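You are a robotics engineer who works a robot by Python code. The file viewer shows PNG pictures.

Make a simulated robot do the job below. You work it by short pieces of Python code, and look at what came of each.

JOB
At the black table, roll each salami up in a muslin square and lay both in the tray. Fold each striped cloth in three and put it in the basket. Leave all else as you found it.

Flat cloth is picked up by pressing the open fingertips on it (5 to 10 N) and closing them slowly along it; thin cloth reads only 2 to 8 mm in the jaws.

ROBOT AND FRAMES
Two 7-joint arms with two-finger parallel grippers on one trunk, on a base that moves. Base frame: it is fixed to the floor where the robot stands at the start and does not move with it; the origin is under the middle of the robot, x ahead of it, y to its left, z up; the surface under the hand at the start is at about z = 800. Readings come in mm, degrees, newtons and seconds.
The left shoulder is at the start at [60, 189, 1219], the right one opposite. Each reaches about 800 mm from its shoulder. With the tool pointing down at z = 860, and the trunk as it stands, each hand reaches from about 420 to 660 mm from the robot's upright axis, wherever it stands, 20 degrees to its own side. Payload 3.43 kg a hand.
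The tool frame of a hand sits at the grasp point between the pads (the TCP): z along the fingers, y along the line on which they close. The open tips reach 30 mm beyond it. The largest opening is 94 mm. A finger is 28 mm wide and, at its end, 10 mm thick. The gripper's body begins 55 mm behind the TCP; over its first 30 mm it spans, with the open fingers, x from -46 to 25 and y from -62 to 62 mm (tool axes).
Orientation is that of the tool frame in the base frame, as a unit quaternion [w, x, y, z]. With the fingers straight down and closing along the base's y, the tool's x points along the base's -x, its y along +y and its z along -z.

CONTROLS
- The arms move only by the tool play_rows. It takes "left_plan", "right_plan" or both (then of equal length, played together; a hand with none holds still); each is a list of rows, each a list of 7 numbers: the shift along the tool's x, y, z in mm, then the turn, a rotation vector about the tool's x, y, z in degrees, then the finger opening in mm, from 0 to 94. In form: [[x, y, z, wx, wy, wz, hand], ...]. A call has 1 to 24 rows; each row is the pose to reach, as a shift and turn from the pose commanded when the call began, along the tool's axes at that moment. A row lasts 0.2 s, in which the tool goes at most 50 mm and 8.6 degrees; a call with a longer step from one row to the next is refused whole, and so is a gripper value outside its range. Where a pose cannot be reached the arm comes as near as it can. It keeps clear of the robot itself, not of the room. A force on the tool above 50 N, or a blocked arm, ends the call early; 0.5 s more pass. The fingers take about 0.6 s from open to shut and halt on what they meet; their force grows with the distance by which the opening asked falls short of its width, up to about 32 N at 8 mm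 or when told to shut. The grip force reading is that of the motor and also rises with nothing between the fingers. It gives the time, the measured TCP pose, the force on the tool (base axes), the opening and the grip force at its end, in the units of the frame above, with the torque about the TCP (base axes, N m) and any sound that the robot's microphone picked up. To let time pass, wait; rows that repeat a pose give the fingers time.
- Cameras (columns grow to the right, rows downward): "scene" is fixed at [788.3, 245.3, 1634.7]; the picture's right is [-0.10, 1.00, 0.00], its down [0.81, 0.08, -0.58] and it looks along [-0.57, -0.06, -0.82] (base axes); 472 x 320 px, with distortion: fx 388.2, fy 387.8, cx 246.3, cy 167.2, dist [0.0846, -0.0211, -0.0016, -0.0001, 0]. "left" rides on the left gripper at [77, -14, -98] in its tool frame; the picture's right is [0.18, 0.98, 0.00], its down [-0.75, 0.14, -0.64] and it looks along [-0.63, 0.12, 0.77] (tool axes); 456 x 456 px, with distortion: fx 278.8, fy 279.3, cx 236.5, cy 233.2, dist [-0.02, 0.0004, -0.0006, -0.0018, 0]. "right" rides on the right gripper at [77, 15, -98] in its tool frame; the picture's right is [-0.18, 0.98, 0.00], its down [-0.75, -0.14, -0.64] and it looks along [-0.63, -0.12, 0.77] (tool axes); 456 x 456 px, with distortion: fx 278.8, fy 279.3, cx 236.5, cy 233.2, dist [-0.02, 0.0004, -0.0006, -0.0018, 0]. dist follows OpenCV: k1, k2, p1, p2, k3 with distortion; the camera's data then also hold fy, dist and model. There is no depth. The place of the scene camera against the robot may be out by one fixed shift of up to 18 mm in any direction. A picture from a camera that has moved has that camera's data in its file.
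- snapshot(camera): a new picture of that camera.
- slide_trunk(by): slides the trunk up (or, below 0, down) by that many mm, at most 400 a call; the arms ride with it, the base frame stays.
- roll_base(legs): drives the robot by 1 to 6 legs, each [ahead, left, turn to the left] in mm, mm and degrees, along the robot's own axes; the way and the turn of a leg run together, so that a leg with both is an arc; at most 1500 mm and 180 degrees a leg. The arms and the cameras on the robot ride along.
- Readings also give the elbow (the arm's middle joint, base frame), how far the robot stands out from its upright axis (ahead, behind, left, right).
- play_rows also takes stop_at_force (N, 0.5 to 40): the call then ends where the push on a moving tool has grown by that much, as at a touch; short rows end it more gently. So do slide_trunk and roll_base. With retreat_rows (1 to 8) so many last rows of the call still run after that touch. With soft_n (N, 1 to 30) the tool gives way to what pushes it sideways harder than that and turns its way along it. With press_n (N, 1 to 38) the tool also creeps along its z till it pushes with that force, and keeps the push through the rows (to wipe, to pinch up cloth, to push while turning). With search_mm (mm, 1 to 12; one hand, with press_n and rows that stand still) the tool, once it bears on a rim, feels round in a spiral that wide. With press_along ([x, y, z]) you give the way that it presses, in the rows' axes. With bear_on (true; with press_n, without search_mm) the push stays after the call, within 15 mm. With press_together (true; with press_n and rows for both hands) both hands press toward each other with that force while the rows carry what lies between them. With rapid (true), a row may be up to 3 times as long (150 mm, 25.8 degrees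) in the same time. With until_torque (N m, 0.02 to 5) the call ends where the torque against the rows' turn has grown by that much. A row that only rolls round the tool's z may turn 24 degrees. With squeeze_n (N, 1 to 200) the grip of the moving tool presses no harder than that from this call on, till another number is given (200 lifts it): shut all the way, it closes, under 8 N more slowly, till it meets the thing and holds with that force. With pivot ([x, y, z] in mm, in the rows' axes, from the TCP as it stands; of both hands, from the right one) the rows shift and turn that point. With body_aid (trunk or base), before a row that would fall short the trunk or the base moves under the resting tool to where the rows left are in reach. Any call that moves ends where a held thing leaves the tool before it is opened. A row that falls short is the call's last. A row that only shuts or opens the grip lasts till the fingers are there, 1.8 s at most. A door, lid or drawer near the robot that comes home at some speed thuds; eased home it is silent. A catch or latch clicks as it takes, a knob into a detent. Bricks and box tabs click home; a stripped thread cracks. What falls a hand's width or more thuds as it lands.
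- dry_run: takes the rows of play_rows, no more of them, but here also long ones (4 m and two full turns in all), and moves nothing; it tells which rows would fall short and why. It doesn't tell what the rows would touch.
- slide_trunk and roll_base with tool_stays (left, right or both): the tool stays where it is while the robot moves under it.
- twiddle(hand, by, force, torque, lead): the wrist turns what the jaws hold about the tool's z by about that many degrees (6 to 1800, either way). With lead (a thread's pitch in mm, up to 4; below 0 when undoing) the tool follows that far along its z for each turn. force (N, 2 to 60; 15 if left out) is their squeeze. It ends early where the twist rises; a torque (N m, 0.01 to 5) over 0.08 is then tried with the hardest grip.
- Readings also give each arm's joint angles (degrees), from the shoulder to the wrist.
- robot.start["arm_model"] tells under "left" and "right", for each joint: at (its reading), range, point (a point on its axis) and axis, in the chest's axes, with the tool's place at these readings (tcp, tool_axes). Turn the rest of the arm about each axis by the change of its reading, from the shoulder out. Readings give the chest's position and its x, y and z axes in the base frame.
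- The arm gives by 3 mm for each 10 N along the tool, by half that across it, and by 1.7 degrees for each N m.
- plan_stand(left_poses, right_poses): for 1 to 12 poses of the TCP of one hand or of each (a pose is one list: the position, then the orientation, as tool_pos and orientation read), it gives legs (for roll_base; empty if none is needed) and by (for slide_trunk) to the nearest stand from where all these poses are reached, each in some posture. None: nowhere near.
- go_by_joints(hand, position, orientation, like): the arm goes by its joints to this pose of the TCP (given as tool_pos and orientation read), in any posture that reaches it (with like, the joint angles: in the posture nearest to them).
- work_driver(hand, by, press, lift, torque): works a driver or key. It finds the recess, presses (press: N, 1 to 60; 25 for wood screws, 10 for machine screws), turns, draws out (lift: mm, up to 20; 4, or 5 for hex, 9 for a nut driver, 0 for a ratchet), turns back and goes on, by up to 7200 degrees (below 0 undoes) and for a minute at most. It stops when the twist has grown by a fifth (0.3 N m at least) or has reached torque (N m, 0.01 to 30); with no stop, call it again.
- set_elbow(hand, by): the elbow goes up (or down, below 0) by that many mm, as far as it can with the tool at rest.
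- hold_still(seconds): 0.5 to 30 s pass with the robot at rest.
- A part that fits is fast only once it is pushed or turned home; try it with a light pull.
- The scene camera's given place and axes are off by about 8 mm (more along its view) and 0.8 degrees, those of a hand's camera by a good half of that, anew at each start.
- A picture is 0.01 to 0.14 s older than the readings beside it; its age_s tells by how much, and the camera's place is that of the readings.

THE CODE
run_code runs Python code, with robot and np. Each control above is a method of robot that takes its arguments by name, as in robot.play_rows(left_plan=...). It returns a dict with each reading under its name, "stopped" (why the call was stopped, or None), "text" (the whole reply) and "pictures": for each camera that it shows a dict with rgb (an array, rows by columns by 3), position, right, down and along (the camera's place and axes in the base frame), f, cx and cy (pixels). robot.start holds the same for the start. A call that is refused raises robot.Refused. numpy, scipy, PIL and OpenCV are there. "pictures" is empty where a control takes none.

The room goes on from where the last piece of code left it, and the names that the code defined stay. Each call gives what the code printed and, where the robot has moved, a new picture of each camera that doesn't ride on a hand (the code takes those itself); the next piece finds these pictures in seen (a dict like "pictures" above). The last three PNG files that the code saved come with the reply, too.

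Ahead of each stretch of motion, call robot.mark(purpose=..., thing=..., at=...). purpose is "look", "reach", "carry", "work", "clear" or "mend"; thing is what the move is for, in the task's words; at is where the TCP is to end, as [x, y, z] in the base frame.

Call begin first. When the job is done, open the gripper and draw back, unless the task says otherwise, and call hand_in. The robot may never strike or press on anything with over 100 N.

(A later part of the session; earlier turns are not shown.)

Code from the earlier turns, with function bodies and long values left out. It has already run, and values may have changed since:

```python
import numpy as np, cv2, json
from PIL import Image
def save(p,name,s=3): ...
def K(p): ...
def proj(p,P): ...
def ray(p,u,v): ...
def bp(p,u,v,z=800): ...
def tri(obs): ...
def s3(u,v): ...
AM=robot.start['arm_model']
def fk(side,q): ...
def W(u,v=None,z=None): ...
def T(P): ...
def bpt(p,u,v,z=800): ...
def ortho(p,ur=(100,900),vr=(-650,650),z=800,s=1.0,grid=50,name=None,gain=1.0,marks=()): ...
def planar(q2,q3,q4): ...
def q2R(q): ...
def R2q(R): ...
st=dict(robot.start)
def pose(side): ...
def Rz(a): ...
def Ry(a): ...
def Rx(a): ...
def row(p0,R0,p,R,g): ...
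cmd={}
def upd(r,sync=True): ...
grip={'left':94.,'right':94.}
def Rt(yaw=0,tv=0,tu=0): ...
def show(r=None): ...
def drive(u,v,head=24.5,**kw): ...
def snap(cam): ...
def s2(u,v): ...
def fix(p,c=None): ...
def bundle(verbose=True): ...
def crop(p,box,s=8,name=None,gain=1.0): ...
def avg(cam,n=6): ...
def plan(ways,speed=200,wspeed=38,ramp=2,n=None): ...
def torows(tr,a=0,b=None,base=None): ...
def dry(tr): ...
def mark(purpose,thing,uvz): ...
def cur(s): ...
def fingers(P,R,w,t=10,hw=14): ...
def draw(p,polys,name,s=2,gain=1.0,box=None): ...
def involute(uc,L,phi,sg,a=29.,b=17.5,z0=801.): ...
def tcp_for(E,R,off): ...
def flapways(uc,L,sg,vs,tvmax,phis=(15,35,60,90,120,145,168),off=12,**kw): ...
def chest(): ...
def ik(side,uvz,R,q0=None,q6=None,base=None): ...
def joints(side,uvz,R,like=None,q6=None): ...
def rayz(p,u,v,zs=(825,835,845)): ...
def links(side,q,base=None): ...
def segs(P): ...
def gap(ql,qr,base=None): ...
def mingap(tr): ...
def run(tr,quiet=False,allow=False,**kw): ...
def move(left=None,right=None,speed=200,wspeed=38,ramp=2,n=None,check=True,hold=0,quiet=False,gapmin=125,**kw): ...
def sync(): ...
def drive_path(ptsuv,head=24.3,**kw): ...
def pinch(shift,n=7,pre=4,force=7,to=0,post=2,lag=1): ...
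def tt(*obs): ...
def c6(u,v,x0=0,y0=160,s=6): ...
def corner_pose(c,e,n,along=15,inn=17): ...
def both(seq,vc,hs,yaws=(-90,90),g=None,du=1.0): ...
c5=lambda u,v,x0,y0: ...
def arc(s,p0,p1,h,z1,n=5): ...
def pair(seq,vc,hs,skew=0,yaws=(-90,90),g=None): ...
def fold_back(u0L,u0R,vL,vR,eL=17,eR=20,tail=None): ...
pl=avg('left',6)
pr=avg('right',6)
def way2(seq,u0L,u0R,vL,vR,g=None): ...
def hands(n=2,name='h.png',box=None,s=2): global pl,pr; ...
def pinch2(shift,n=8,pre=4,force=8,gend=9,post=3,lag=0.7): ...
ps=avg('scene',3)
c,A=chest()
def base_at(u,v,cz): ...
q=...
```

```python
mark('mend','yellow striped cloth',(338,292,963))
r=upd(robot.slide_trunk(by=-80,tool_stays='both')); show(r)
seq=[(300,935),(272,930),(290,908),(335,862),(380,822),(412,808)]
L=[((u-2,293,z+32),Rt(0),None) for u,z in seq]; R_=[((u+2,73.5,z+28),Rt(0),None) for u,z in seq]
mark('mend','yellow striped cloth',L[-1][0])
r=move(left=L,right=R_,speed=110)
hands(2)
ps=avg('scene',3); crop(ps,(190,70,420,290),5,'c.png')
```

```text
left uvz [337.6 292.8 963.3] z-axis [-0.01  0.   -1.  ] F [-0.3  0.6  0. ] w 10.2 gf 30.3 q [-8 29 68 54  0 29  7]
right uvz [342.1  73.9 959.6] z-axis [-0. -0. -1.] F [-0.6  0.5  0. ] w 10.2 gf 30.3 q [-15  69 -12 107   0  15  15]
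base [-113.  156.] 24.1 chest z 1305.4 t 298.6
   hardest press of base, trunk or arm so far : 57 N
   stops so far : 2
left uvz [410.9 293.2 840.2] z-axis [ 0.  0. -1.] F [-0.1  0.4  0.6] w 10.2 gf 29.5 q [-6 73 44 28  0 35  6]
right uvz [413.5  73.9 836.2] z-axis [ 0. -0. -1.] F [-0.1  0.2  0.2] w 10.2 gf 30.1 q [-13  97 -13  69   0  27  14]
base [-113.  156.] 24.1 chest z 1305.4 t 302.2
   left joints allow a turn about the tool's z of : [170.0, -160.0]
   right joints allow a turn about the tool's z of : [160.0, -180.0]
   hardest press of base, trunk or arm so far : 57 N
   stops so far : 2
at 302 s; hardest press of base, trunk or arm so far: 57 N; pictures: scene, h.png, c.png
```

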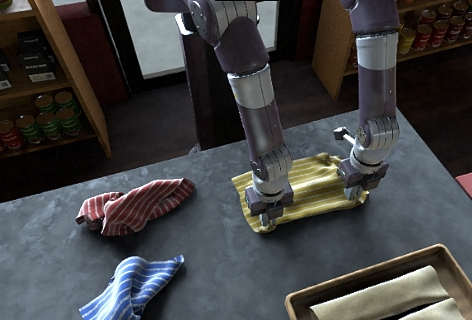

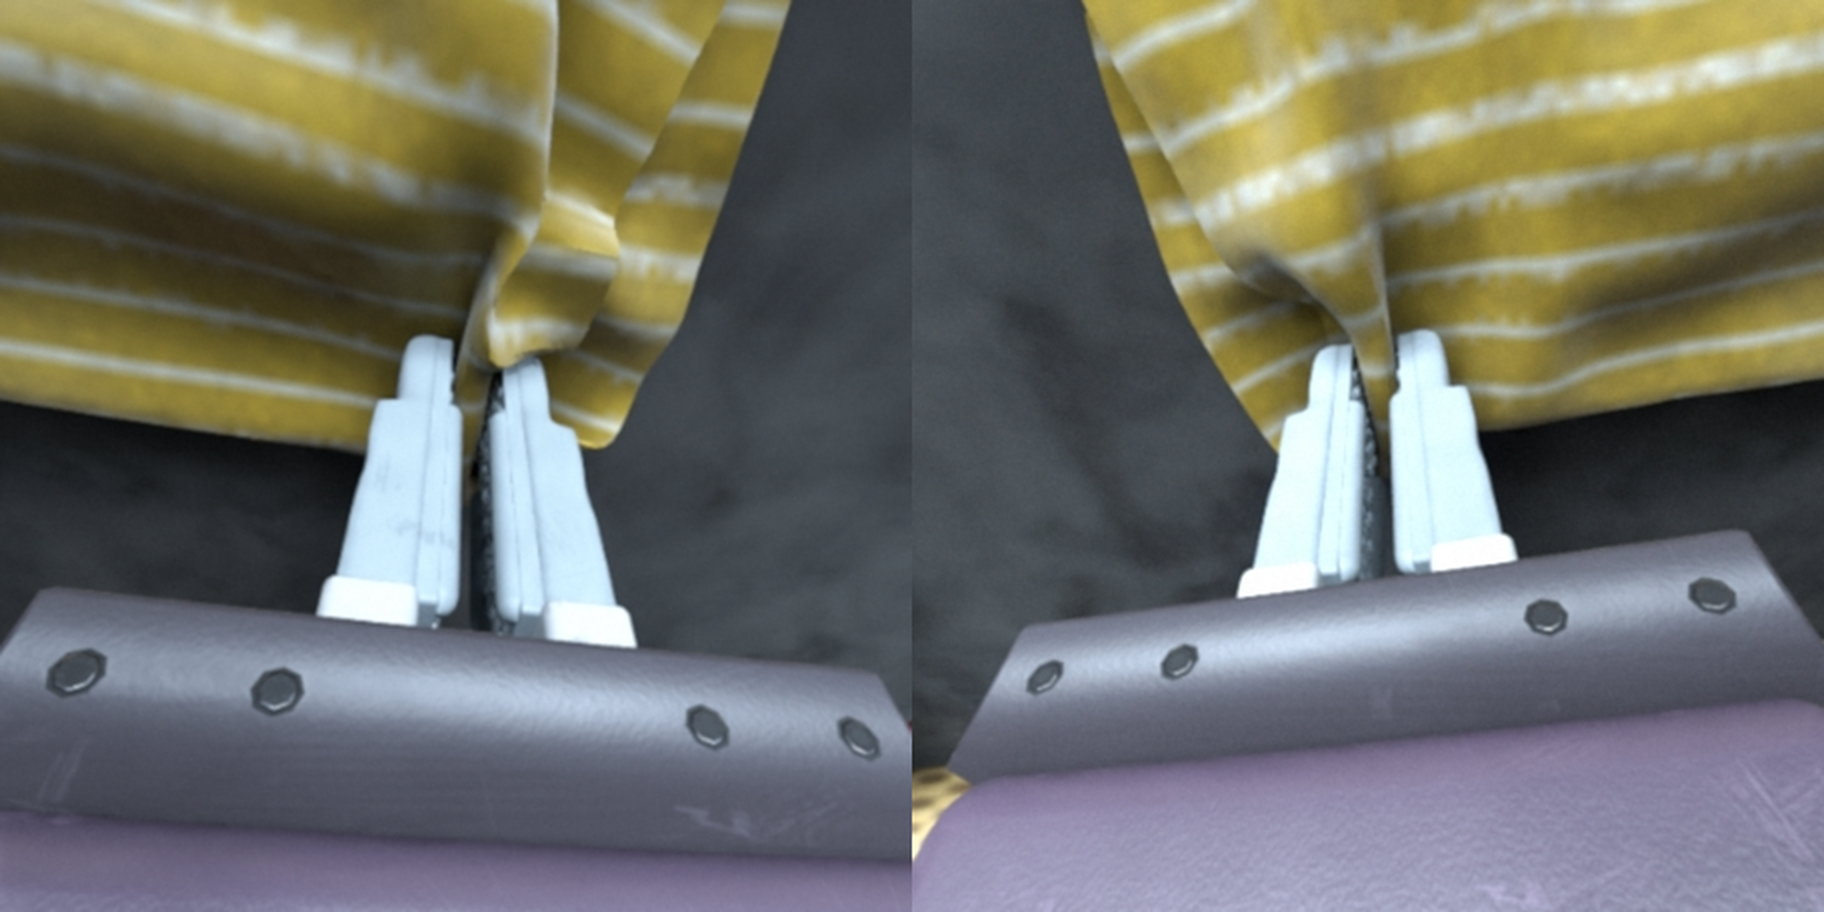

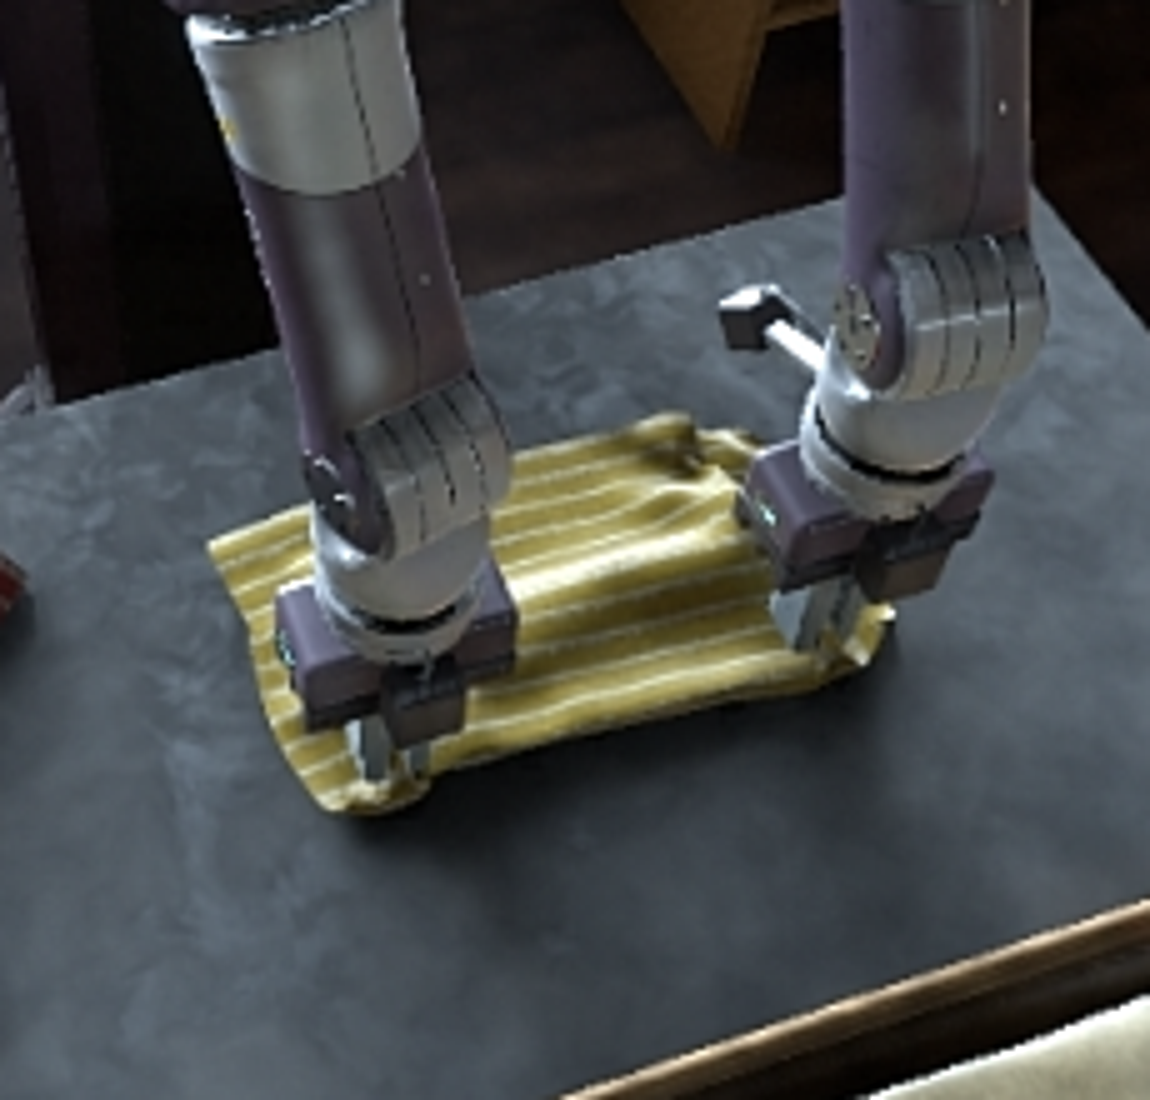

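```python
def spread(shift,g1,n=6,pre=3,force=6,lag=0.7,post=1):
    tr={}
    for s,d in shift.items():
        p,R=cmd[s]; g0=grip[s]; w0=float(st[s+'_opening']) if s+'_opening' in st else 10.; d=W(np.array(d,float))
        tr[s]=[(p,R,g0)]*pre+[(p+d*np.clip((i+1-lag)/n,0,1),R,w0+(g1-w0)*min(1,(i+1)/n)) for i in range(n+post)]
    r=run(tr,press_n=force)
    for s in shift:
        p,R=pose(s); cmd[s]=(p+R[:,2]*force*0.3,R)
    return r
print([k for k in st if 'left' in k])
mark('clear','yellow striped cloth',(410,314,834))
r=spread({'left':(0,21,0),'right':(0,-21,0)},52)
mark('reach','yellow striped cloth',(350,322,920))
r=move(left=[((410,314,865),None,None),((380,320,910),Rt(-45),46),((350,324,922),Rt(-90),42)],right=[((413,53,861),None,None),((384,48,906),Rt(45),46),((354,46,918),Rt(90),42)],speed=120)
hands(2)
ps=avg('scene',3); crop(ps,(190,70,420,290),5,'c.png')
a=ortho(fix(pl),(220,480),(200,400),805,3,25); b=ortho(fix(pr),(220,480),(-30,170),801,3,25)
Image.fromarray(np.hstack([a,b])).save('o_h.png')
```

```text
['left_tool_pos', 'left_orientation', 'left_force', 'left_ft_torque', 'left_grip_width', 'left_grip_force', 'left_joint angles', 'left_elbow', 'trunk travel left (down, up)', 'left_mean force', "left joints allow a turn about the tool's z of", 'the left forearm leant on something, up to 46 N', 'the left forearm leant on something, up to 58 N', 'stopped in row 4 (left hand)', 'the left forearm leant on something, up to 19 N', 'stopped in row 7 (left hand)']
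left uvz [410.9 313.6 833.5] z-axis [ 0. -0. -1.] F [-0.9 -2.2  5.4] w 51.8 gf 0.1 q [-4 75 43 27  0 35  4]
right uvz [414.2  53.5 829.6] z-axis [ 0.01  0.01 -1.  ] F [-0.2  3.5  5.4] w 52.1 gf 0.2 q [-10  98 -12  68   1  26  10]
base [-113.  156.] 24.1 chest z 1305.4 t 304.7
   left joints allow a turn about the tool's z of : [170.0, -160.0]
   right joints allow a turn about the tool's z of : [160.0, -180.0]
   hardest press of base, trunk or arm so far : 57 N
   stops so far : 2
left uvz [349.7 324.5 921.2] z-axis [-0.   -0.01 -1.  ] F [-0.5  0.1  0.4] w 43.1 gf 0.1 q [ -3  40  64  50   1  26 -88]
right uvz [353.6  45.6 918.2] z-axis [-0. -0. -1.] F [-0.4  0.5 -0.3] w 43.1 gf 0.1 q [-11  72  -4  98   0  14 -79]
base [-113.  156.] 24.1 chest z 1304.6 t 308.3
   left joints allow a turn about the tool's z of : [80.0, -260.0]
   right joints allow a turn about the tool's z of : [250.0, -90.0]
   hardest press of base, trunk or arm so far : 57 N
   stops so far : 2
at 308 s; hardest press of base, trunk or arm so far: 57 N; pictures: scene, h.png, c.png, o_h.png
```

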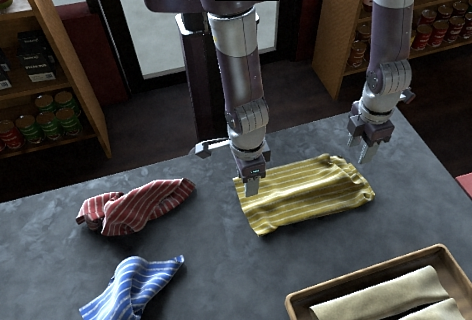

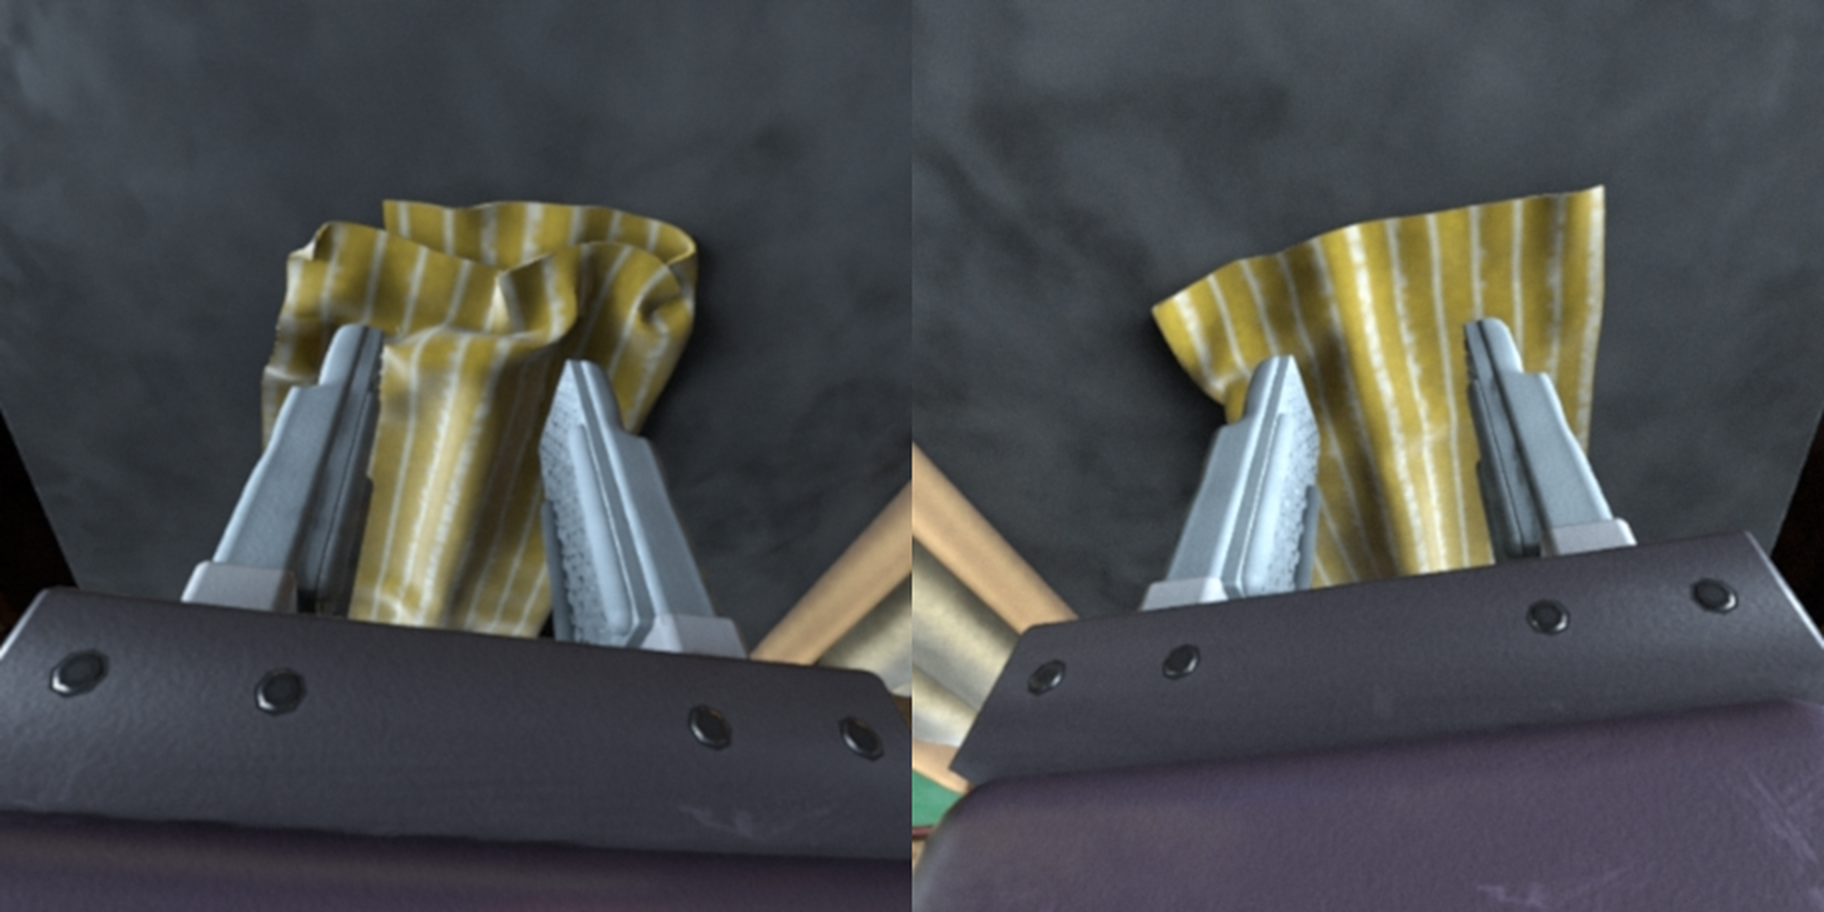

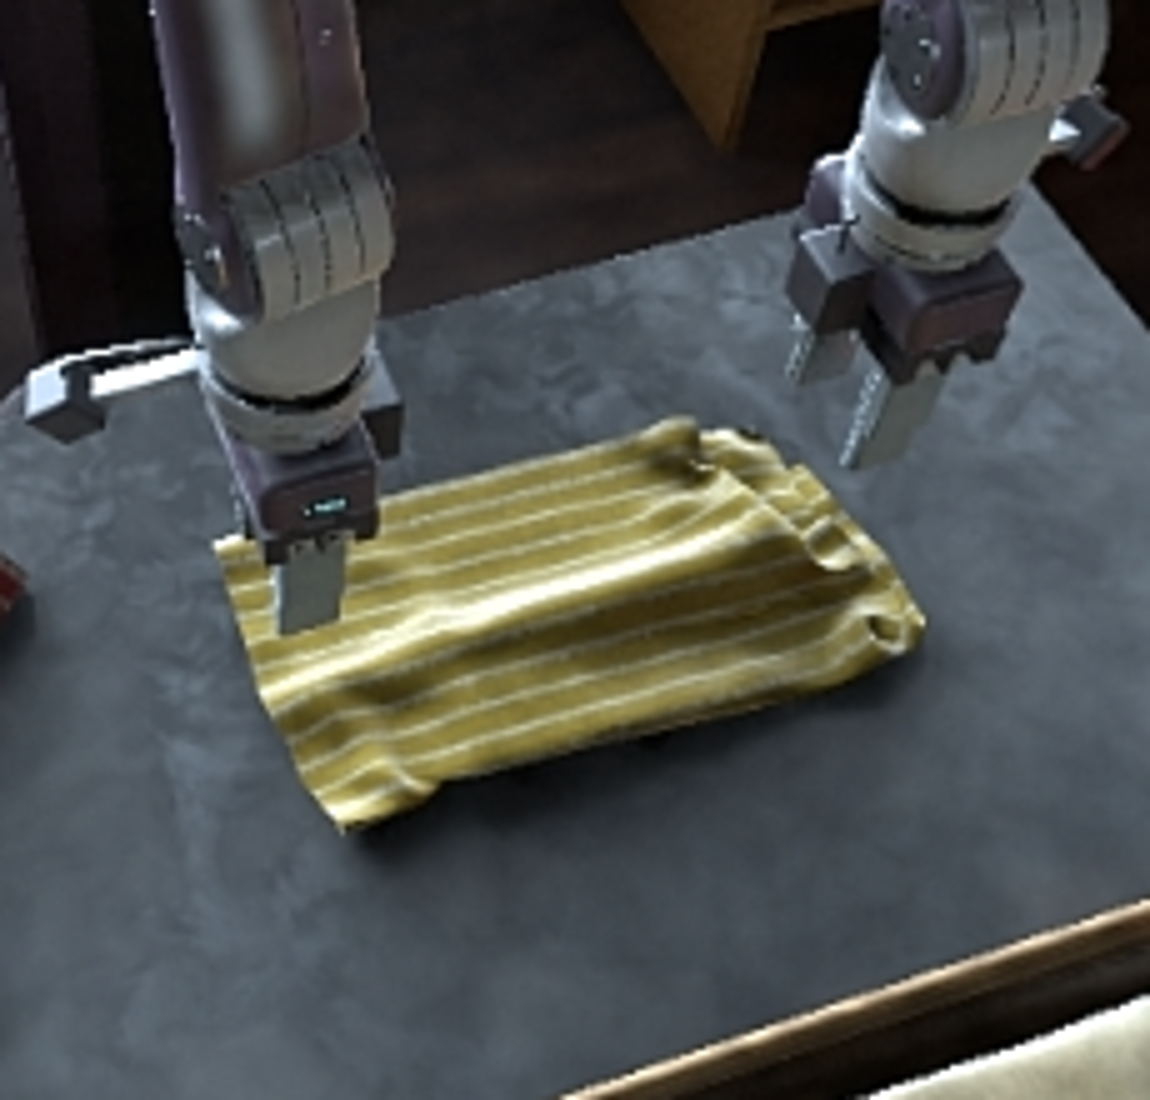

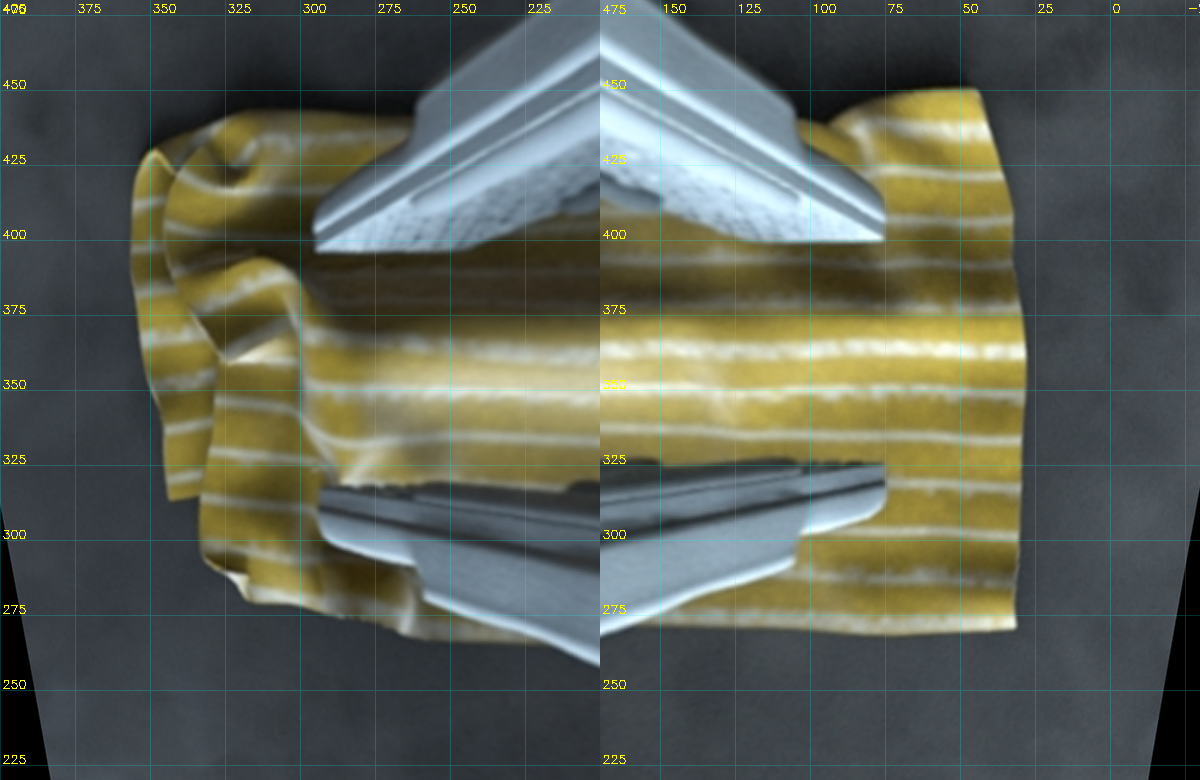

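```python
def stroke(shift,n=8,pre=3,force=4,post=1):
    tr={}
    k=np.arange(1,n+1)/n; e=k*k*(3-2*k)*0.5+k*0.5
    for s,d in shift.items():
        p,R=cmd[s]; g0=grip[s]; d=W(np.array(d,float))
        tr[s]=[(p,R,g0)]*pre+[(p+d*x,R,g0) for x in e]+[(p+d,R,g0)]*post
    t=dry(tr)
    if 'short' in t: print(t); raise RuntimeError('short')
    r=run(tr,press_n=force)
    for s in shift:
        p,R=pose(s); cmd[s]=(p+R[:,2]*force*0.3,R)
    return r
mark('mend','yellow striped cloth',(297,319,836))
r=move(left=[((305,320,870),Rt(-90),6),((297,319,836),Rt(-90),0)],right=[((302,48,866),Rt(90),6),((294,48,831.5),Rt(90),0)],speed=120,quiet=True)
mark('mend','yellow striped cloth',(207,337,833))
r=stroke({'left':(-90,18,0),'right':(-88,-3,0)},n=9,force=4)
ps=avg('scene',3); crop(ps,(190,70,420,290),5,'c.png')
hands(2)
a=ortho(fix(pl),(150,420),(240,400),804,3,25); b=ortho(fix(pr),(150,420),(-30,130),800,3,25)
Image.fromarray(np.hstack([a,b])).save('o_h.png')
```

```text
left uvz [206.2 336.7 832.8] z-axis [ 0.  0. -1.] F [0.4 0.2 3.4] w 0.0 gf 24.9 q [ -2  41  83  55  -6   1 -82]
right uvz [205.3  43.7 829.1] z-axis [-0.  0. -1.] F [1.  0.6 4.4] w 0.0 gf 24.3 q [-17  78  11 108  -1 -18 -72]
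base [-113.  156.] 24.1 chest z 1304.7 t 313.0
   left joints allow a turn about the tool's z of : [240.0, -360.0]
   right joints allow a turn about the tool's z of : [240.0, -100.0]
   hardest press of base, trunk or arm so far : 57 N
   stops so far : 2
at 313 s; hardest press of base, trunk or arm so far: 57 N; pictures: scene, c.png, h.png, o_h.png
```

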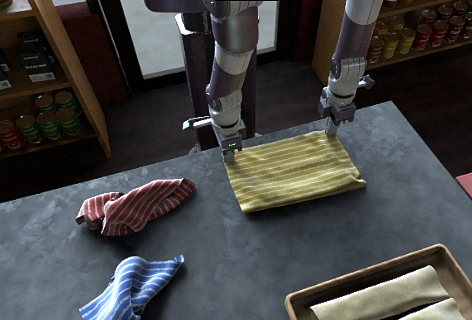

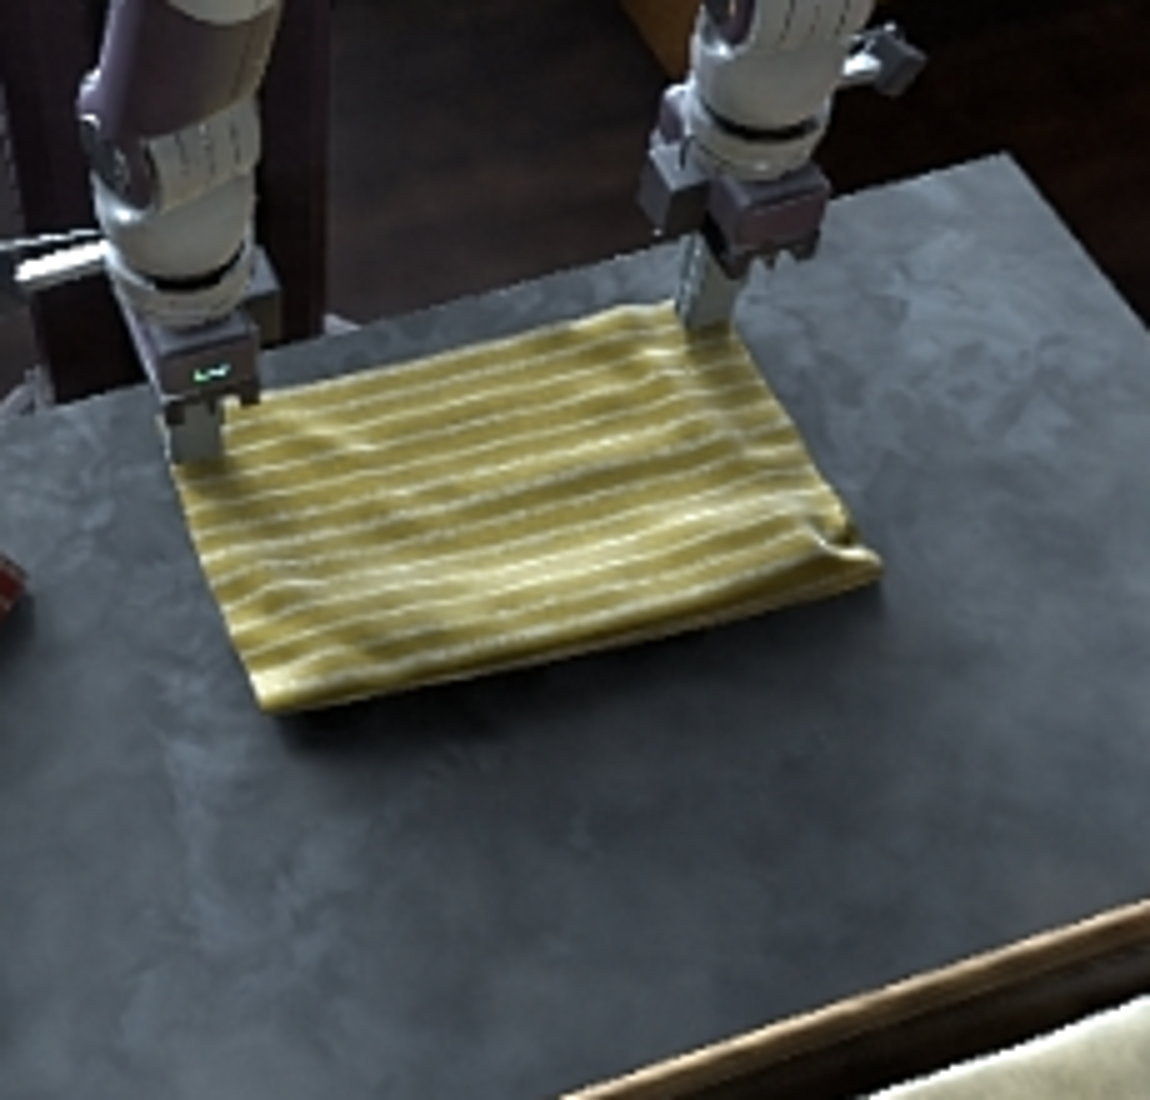

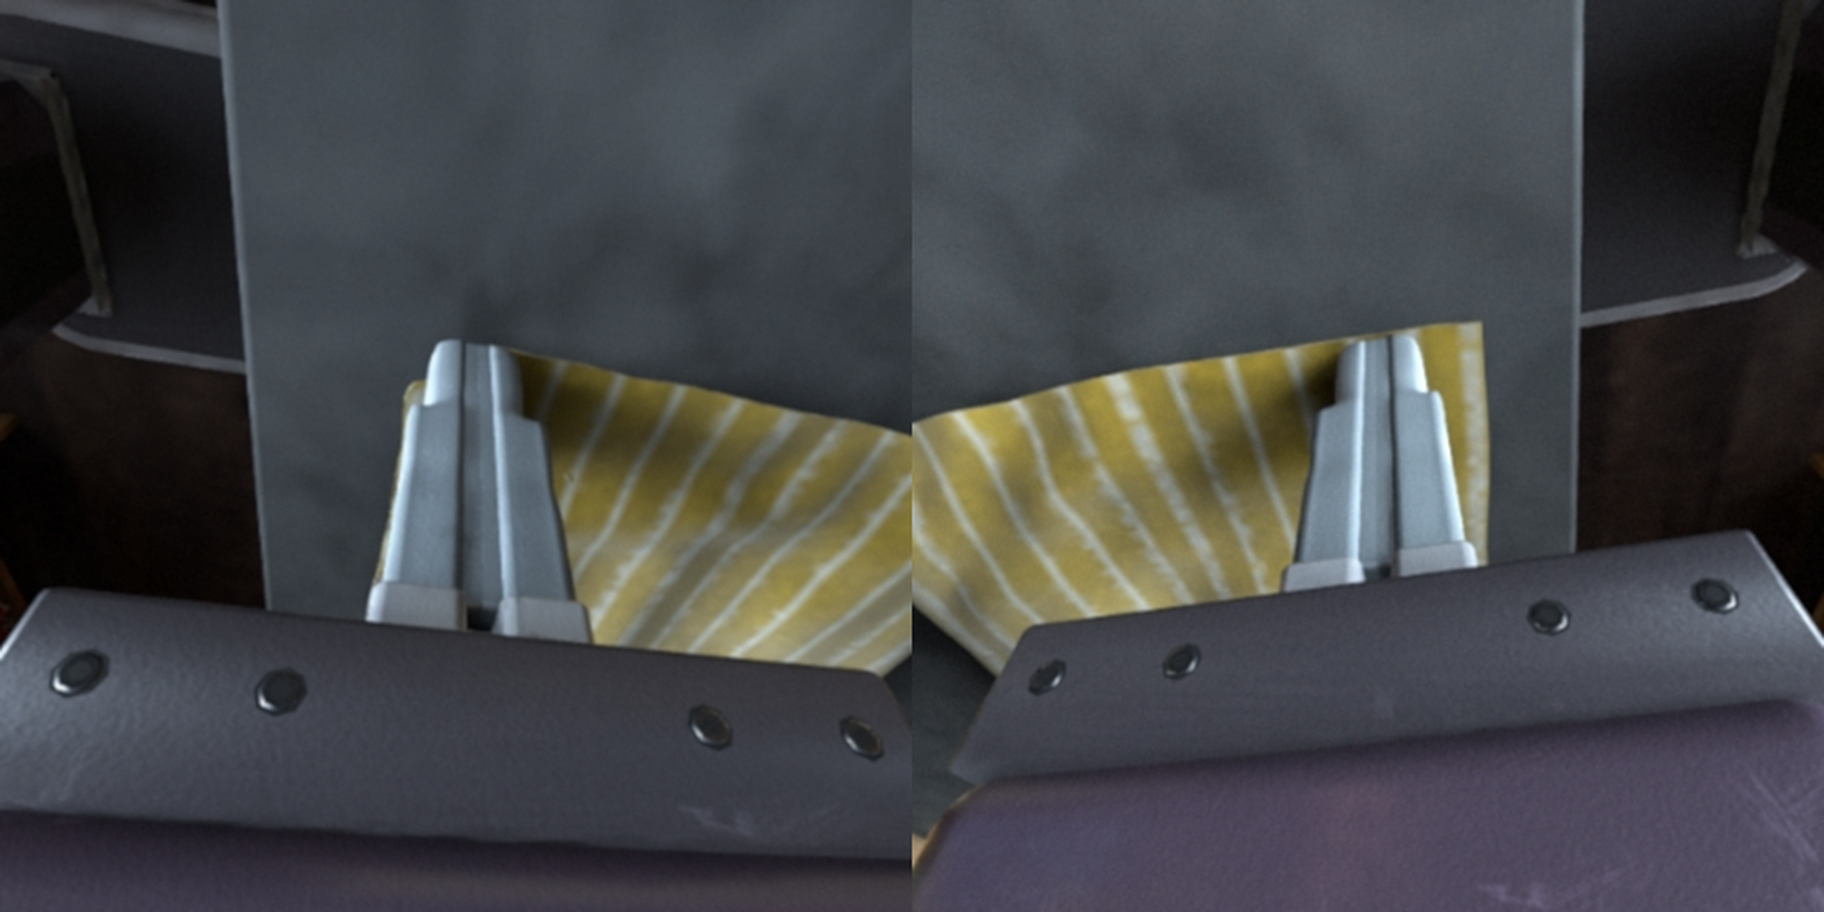

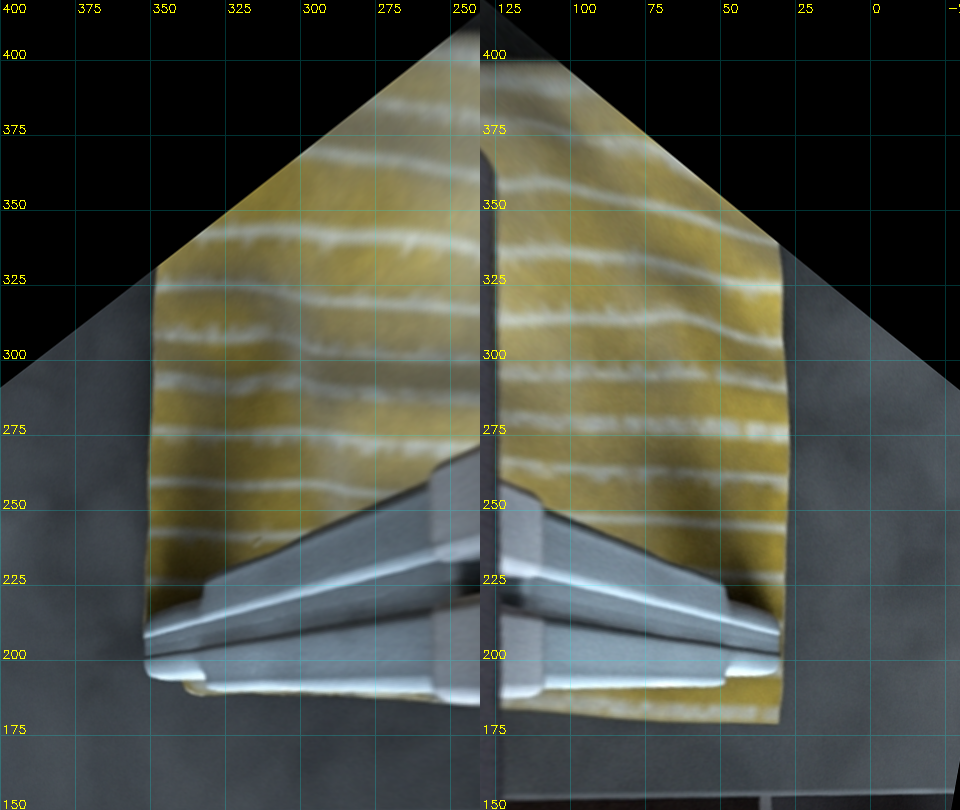

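```python
mark('reach','yellow striped cloth',(276,327,837))
r=move(left=[((210,336,850),None,8),((245,331,865),None,36),((274,327,850),None,42),((276,327,837),None,42)],right=[((209,45,846),None,8),((245,48,861),None,36),((275,50,846),None,42),((277,50,832.5),None,42)],speed=100,quiet=True)
r=pinch2({'left':(0,0,0),'right':(0,0,0)},n=8,pre=3,force=8,post=3)
hands(2)
```

```text
gap 277.1
left uvz [276.2 326.5 832.3] z-axis [ 0.    0.01 -1.  ] F [-0.3  1.8  8. ] w 2.8 gf 9.2 q [ -3  51  68  51  -2  10 -85]
right uvz [277.4  50.2 829.2] z-axis [ 0.01  0.   -1.  ] F [ 0.2 -1.4 10.4] w 2.5 gf 15.4 q [-14  80   6  97  -2  -4 -73]
base [-113.  156.] 24.1 chest z 1304.5 t 323.6
   left_mean force : [-1.13, 0.82, 7.76]
   right_mean force : [0.6, -0.45, 7.62]
   left joints allow a turn about the tool's z of : [80.0, -260.0]
   right joints allow a turn about the tool's z of : [360.0, -260.0]
   hardest press of base, trunk or arm so far : 57 N
   stops so far : 2
at 324 s; hardest press of base, trunk or arm so far: 57 N; pictures: scene, h.png
```

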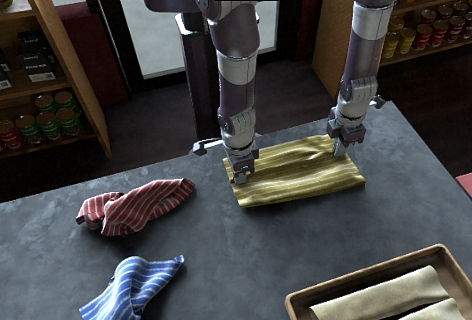

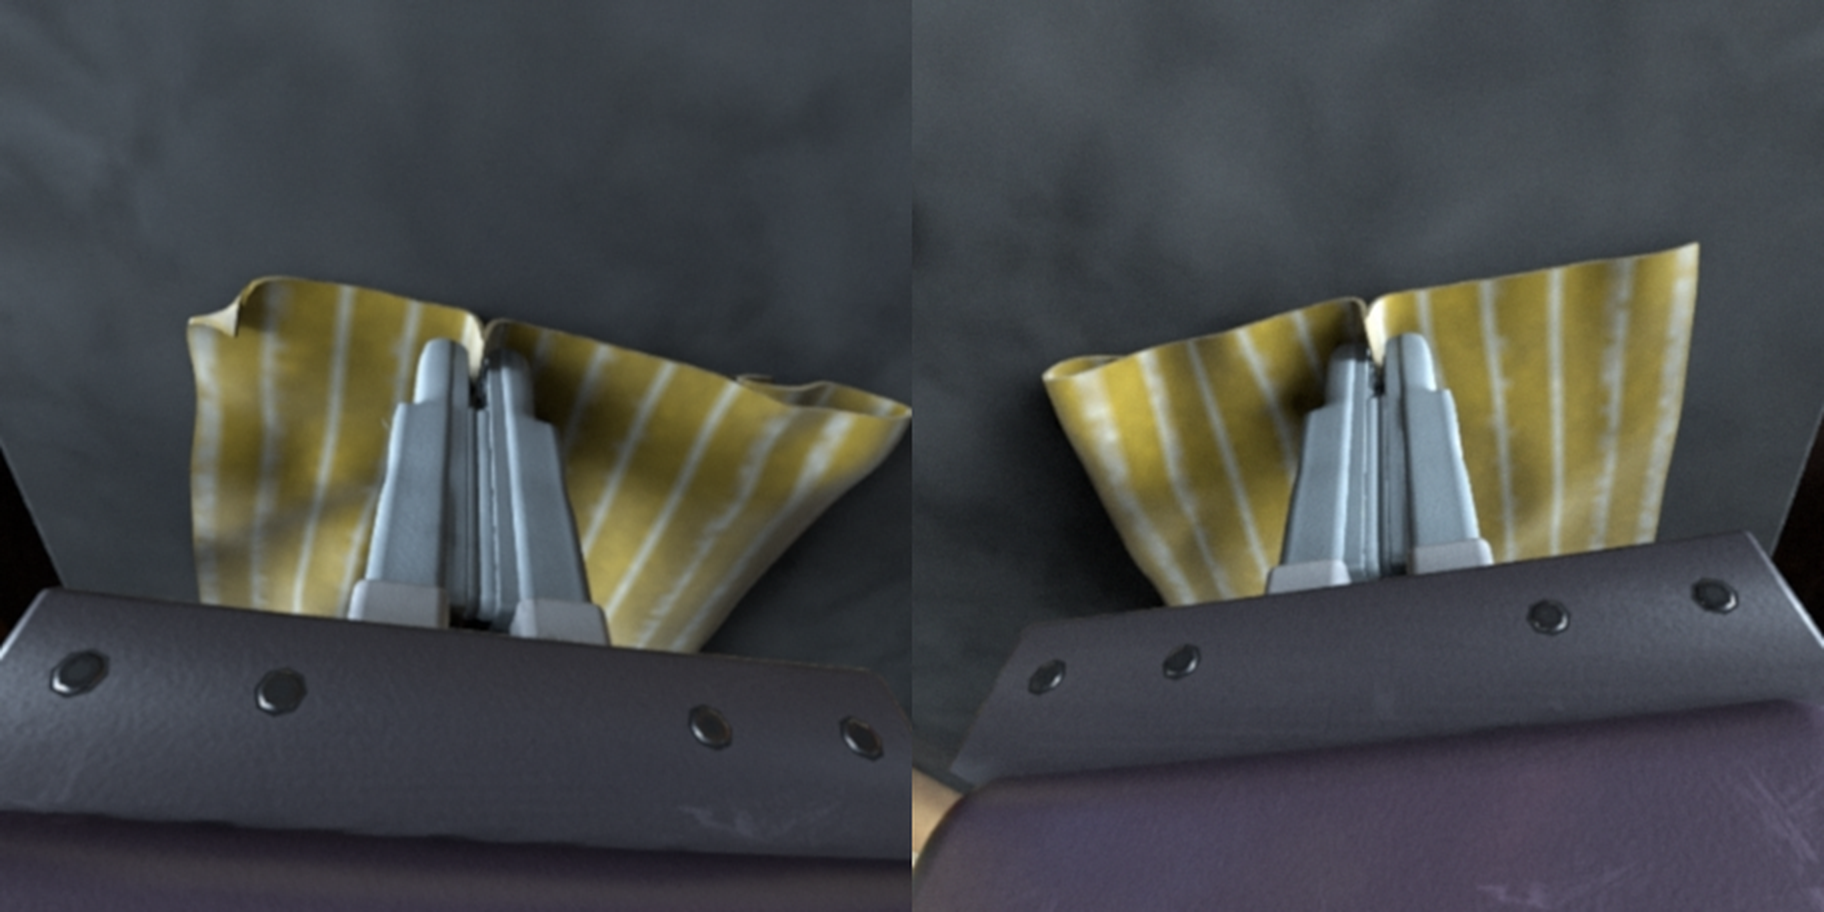

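```python
def spread(shift,g1,n=6,pre=3,force=6,lag=0.7,post=1):
    tr={}
    for s,d in shift.items():
        p,R=cmd[s]; g0=grip[s]; w0=max(8.,float(st[s+'_grip_width'])); d=W(np.array(d,float))
        tr[s]=[(p,R,g0)]*pre+[(p+d*np.clip((i+1-lag)/n,0,1),R,w0+(g1-w0)*min(1,(i+1)/n)) for i in range(n+post)]
    r=run(tr,press_n=force)
    for s in shift:
        p,R=pose(s); cmd[s]=(p+R[:,2]*force*0.3,R)
    return r
mark('mend','yellow striped cloth',(292,327,833))
r=spread({'left':(0,0,0)},42,n=5,pre=0,force=6)
r=move(left=[((277,327,846),None,42),((290,327,847),None,42),((292,327,837),None,42)],speed=70,quiet=True)
pl=avg('left',2); ortho(fix(pl),(170,400),(260,400),804,4,25,'o_h.png'); save(pl,'h.png',2)
```

```text
left uvz [277.3 326.1 832.2] z-axis [-0.  0. -1.] F [0.9 0.7 5.1] w 41.5 gf 0.0 q [ -3  51  68  51  -1  10 -86]
right uvz [277.4  50.2 829.2] z-axis [ 0.01  0.   -1.  ] F [ 0.1 -1.6 10.1] w 2.5 gf 15.4 q [-14  80   6  97  -2  -4 -73]
base [-113.  157.] 24.1 chest z 1304.4 t 326.0
   left_mean force : [-0.15, 0.03, 5.8]
   right_mean force : [0.66, -1.11, 10.21]
   left joints allow a turn about the tool's z of : [80.0, -260.0]
   hardest press of base, trunk or arm so far : 57 N
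   stops so far : 2
at 327 s; hardest press of base, trunk or arm so far: 57 N; pictures: scene, o_h.png, h.png
```

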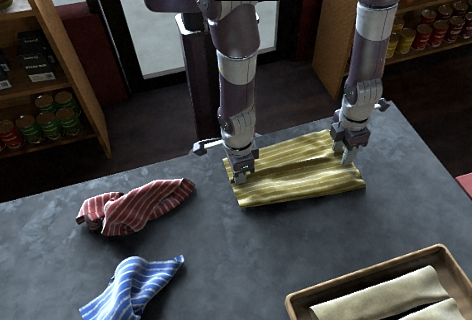

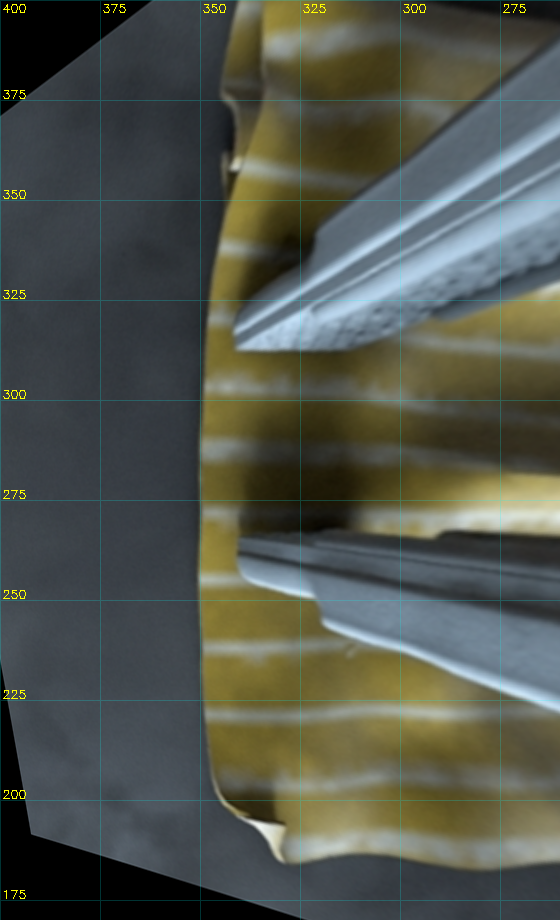

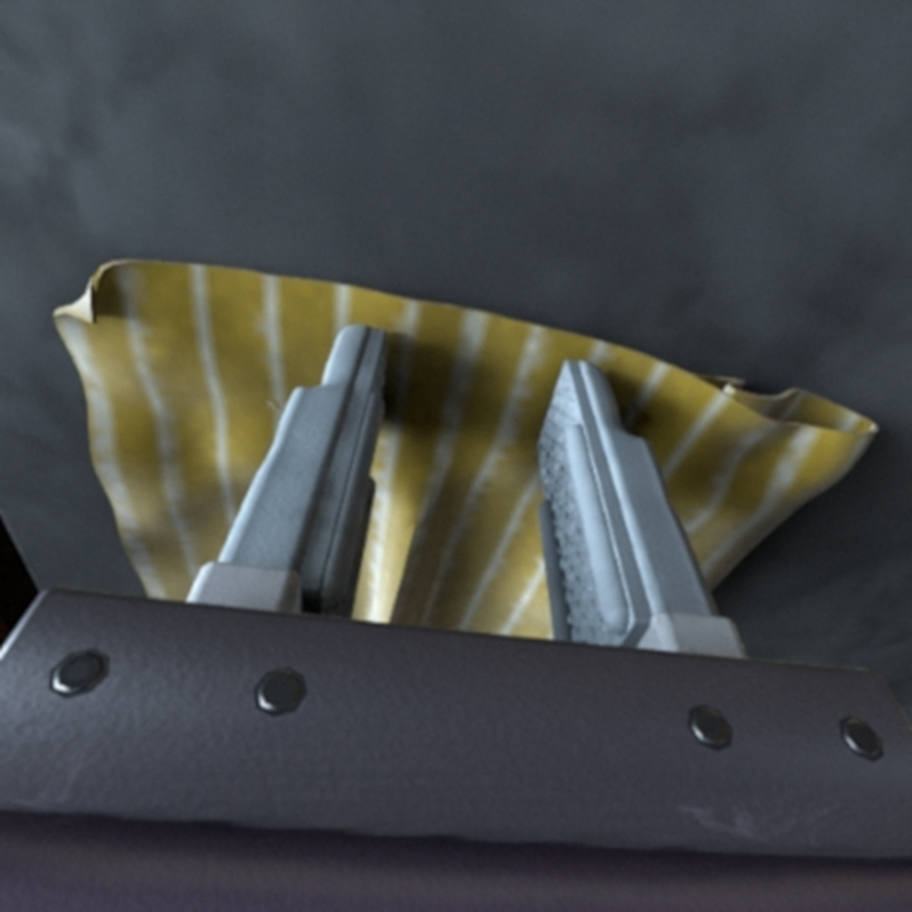

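```python
p,R=cmd['left']; cmd['left']=(p+W(np.array([-3.5,0,0])),R)
mark('reach','yellow striped cloth',(288,327,833))
r=pinch2({'left':(0,0,0)},n=8,pre=3,force=8,post=4)
print(st['left_grip_width'],st['right_grip_width'])
if st['left_grip_width']<1.5: raise RuntimeError('missed')
mark('carry','yellow striped cloth',(330,327,1122))
L=[((290,327,880),None,None),((305,327,1000),None,None),((328,327,1122),None,None)]
R_=[((281,50,876),None,None),((305,50,996),None,None),((332,50,1118),None,None)]
r=move(left=L,right=R_,speed=150,hold=2)
ps=avg('scene',3); crop(ps,(180,30,420,250),5,'c.png')
hands(2)
```

```text
gap 278.5
left uvz [291.8 327.1 832.4] z-axis [ 0.01  0.   -1.  ] F [1.  0.4 7.4] w 2.2 gf 32.0 q [ -3  53  66  50  -1  11 -86]
right uvz [277.4  50.2 829.2] z-axis [ 0.01  0.   -1.  ] F [-0.  -1.3 10.4] w 2.5 gf 16.1 q [-14  80   6  97  -2  -4 -73]
base [-113.  156.] 24.1 chest z 1304.5 t 332.4
   left_mean force : [0.08, 0.64, 7.15]
   right_mean force : [0.74, -1.2, 10.23]
   left joints allow a turn about the tool's z of : [80.0, -260.0]
   hardest press of base, trunk or arm so far : 57 N
   stops so far : 2
2.2 2.5
left uvz [ 329.4  328.5 1120.8] z-axis [ 0. -0. -1.] F [-0.5  0.2 -0.1] w 2.2 gf 32.2 q [ -2   6  55  77   0  41 -88]
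right uvz [ 333.2   50.6 1116.5] z-axis [-0. -0. -1.] F [-0.5  0.1  0. ] w 2.5 gf 15.3 q [-12  40  -4 114   0  31 -77]
base [-113.  156.] 24.1 chest z 1304.7 t 335.7
   left_mean force : [-0.5, -0.04, 0.14]
   right_mean force : [-0.69, 0.0, 0.01]
   left joints allow a turn about the tool's z of : [80.0, -260.0]
   right joints allow a turn about the tool's z of : [250.0, -90.0]
   hardest press of base, trunk or arm so far : 57 N
   stops so far : 2
at 337 s; hardest press of base, trunk or arm so far: 57 N; pictures: scene, c.png, h.png
```

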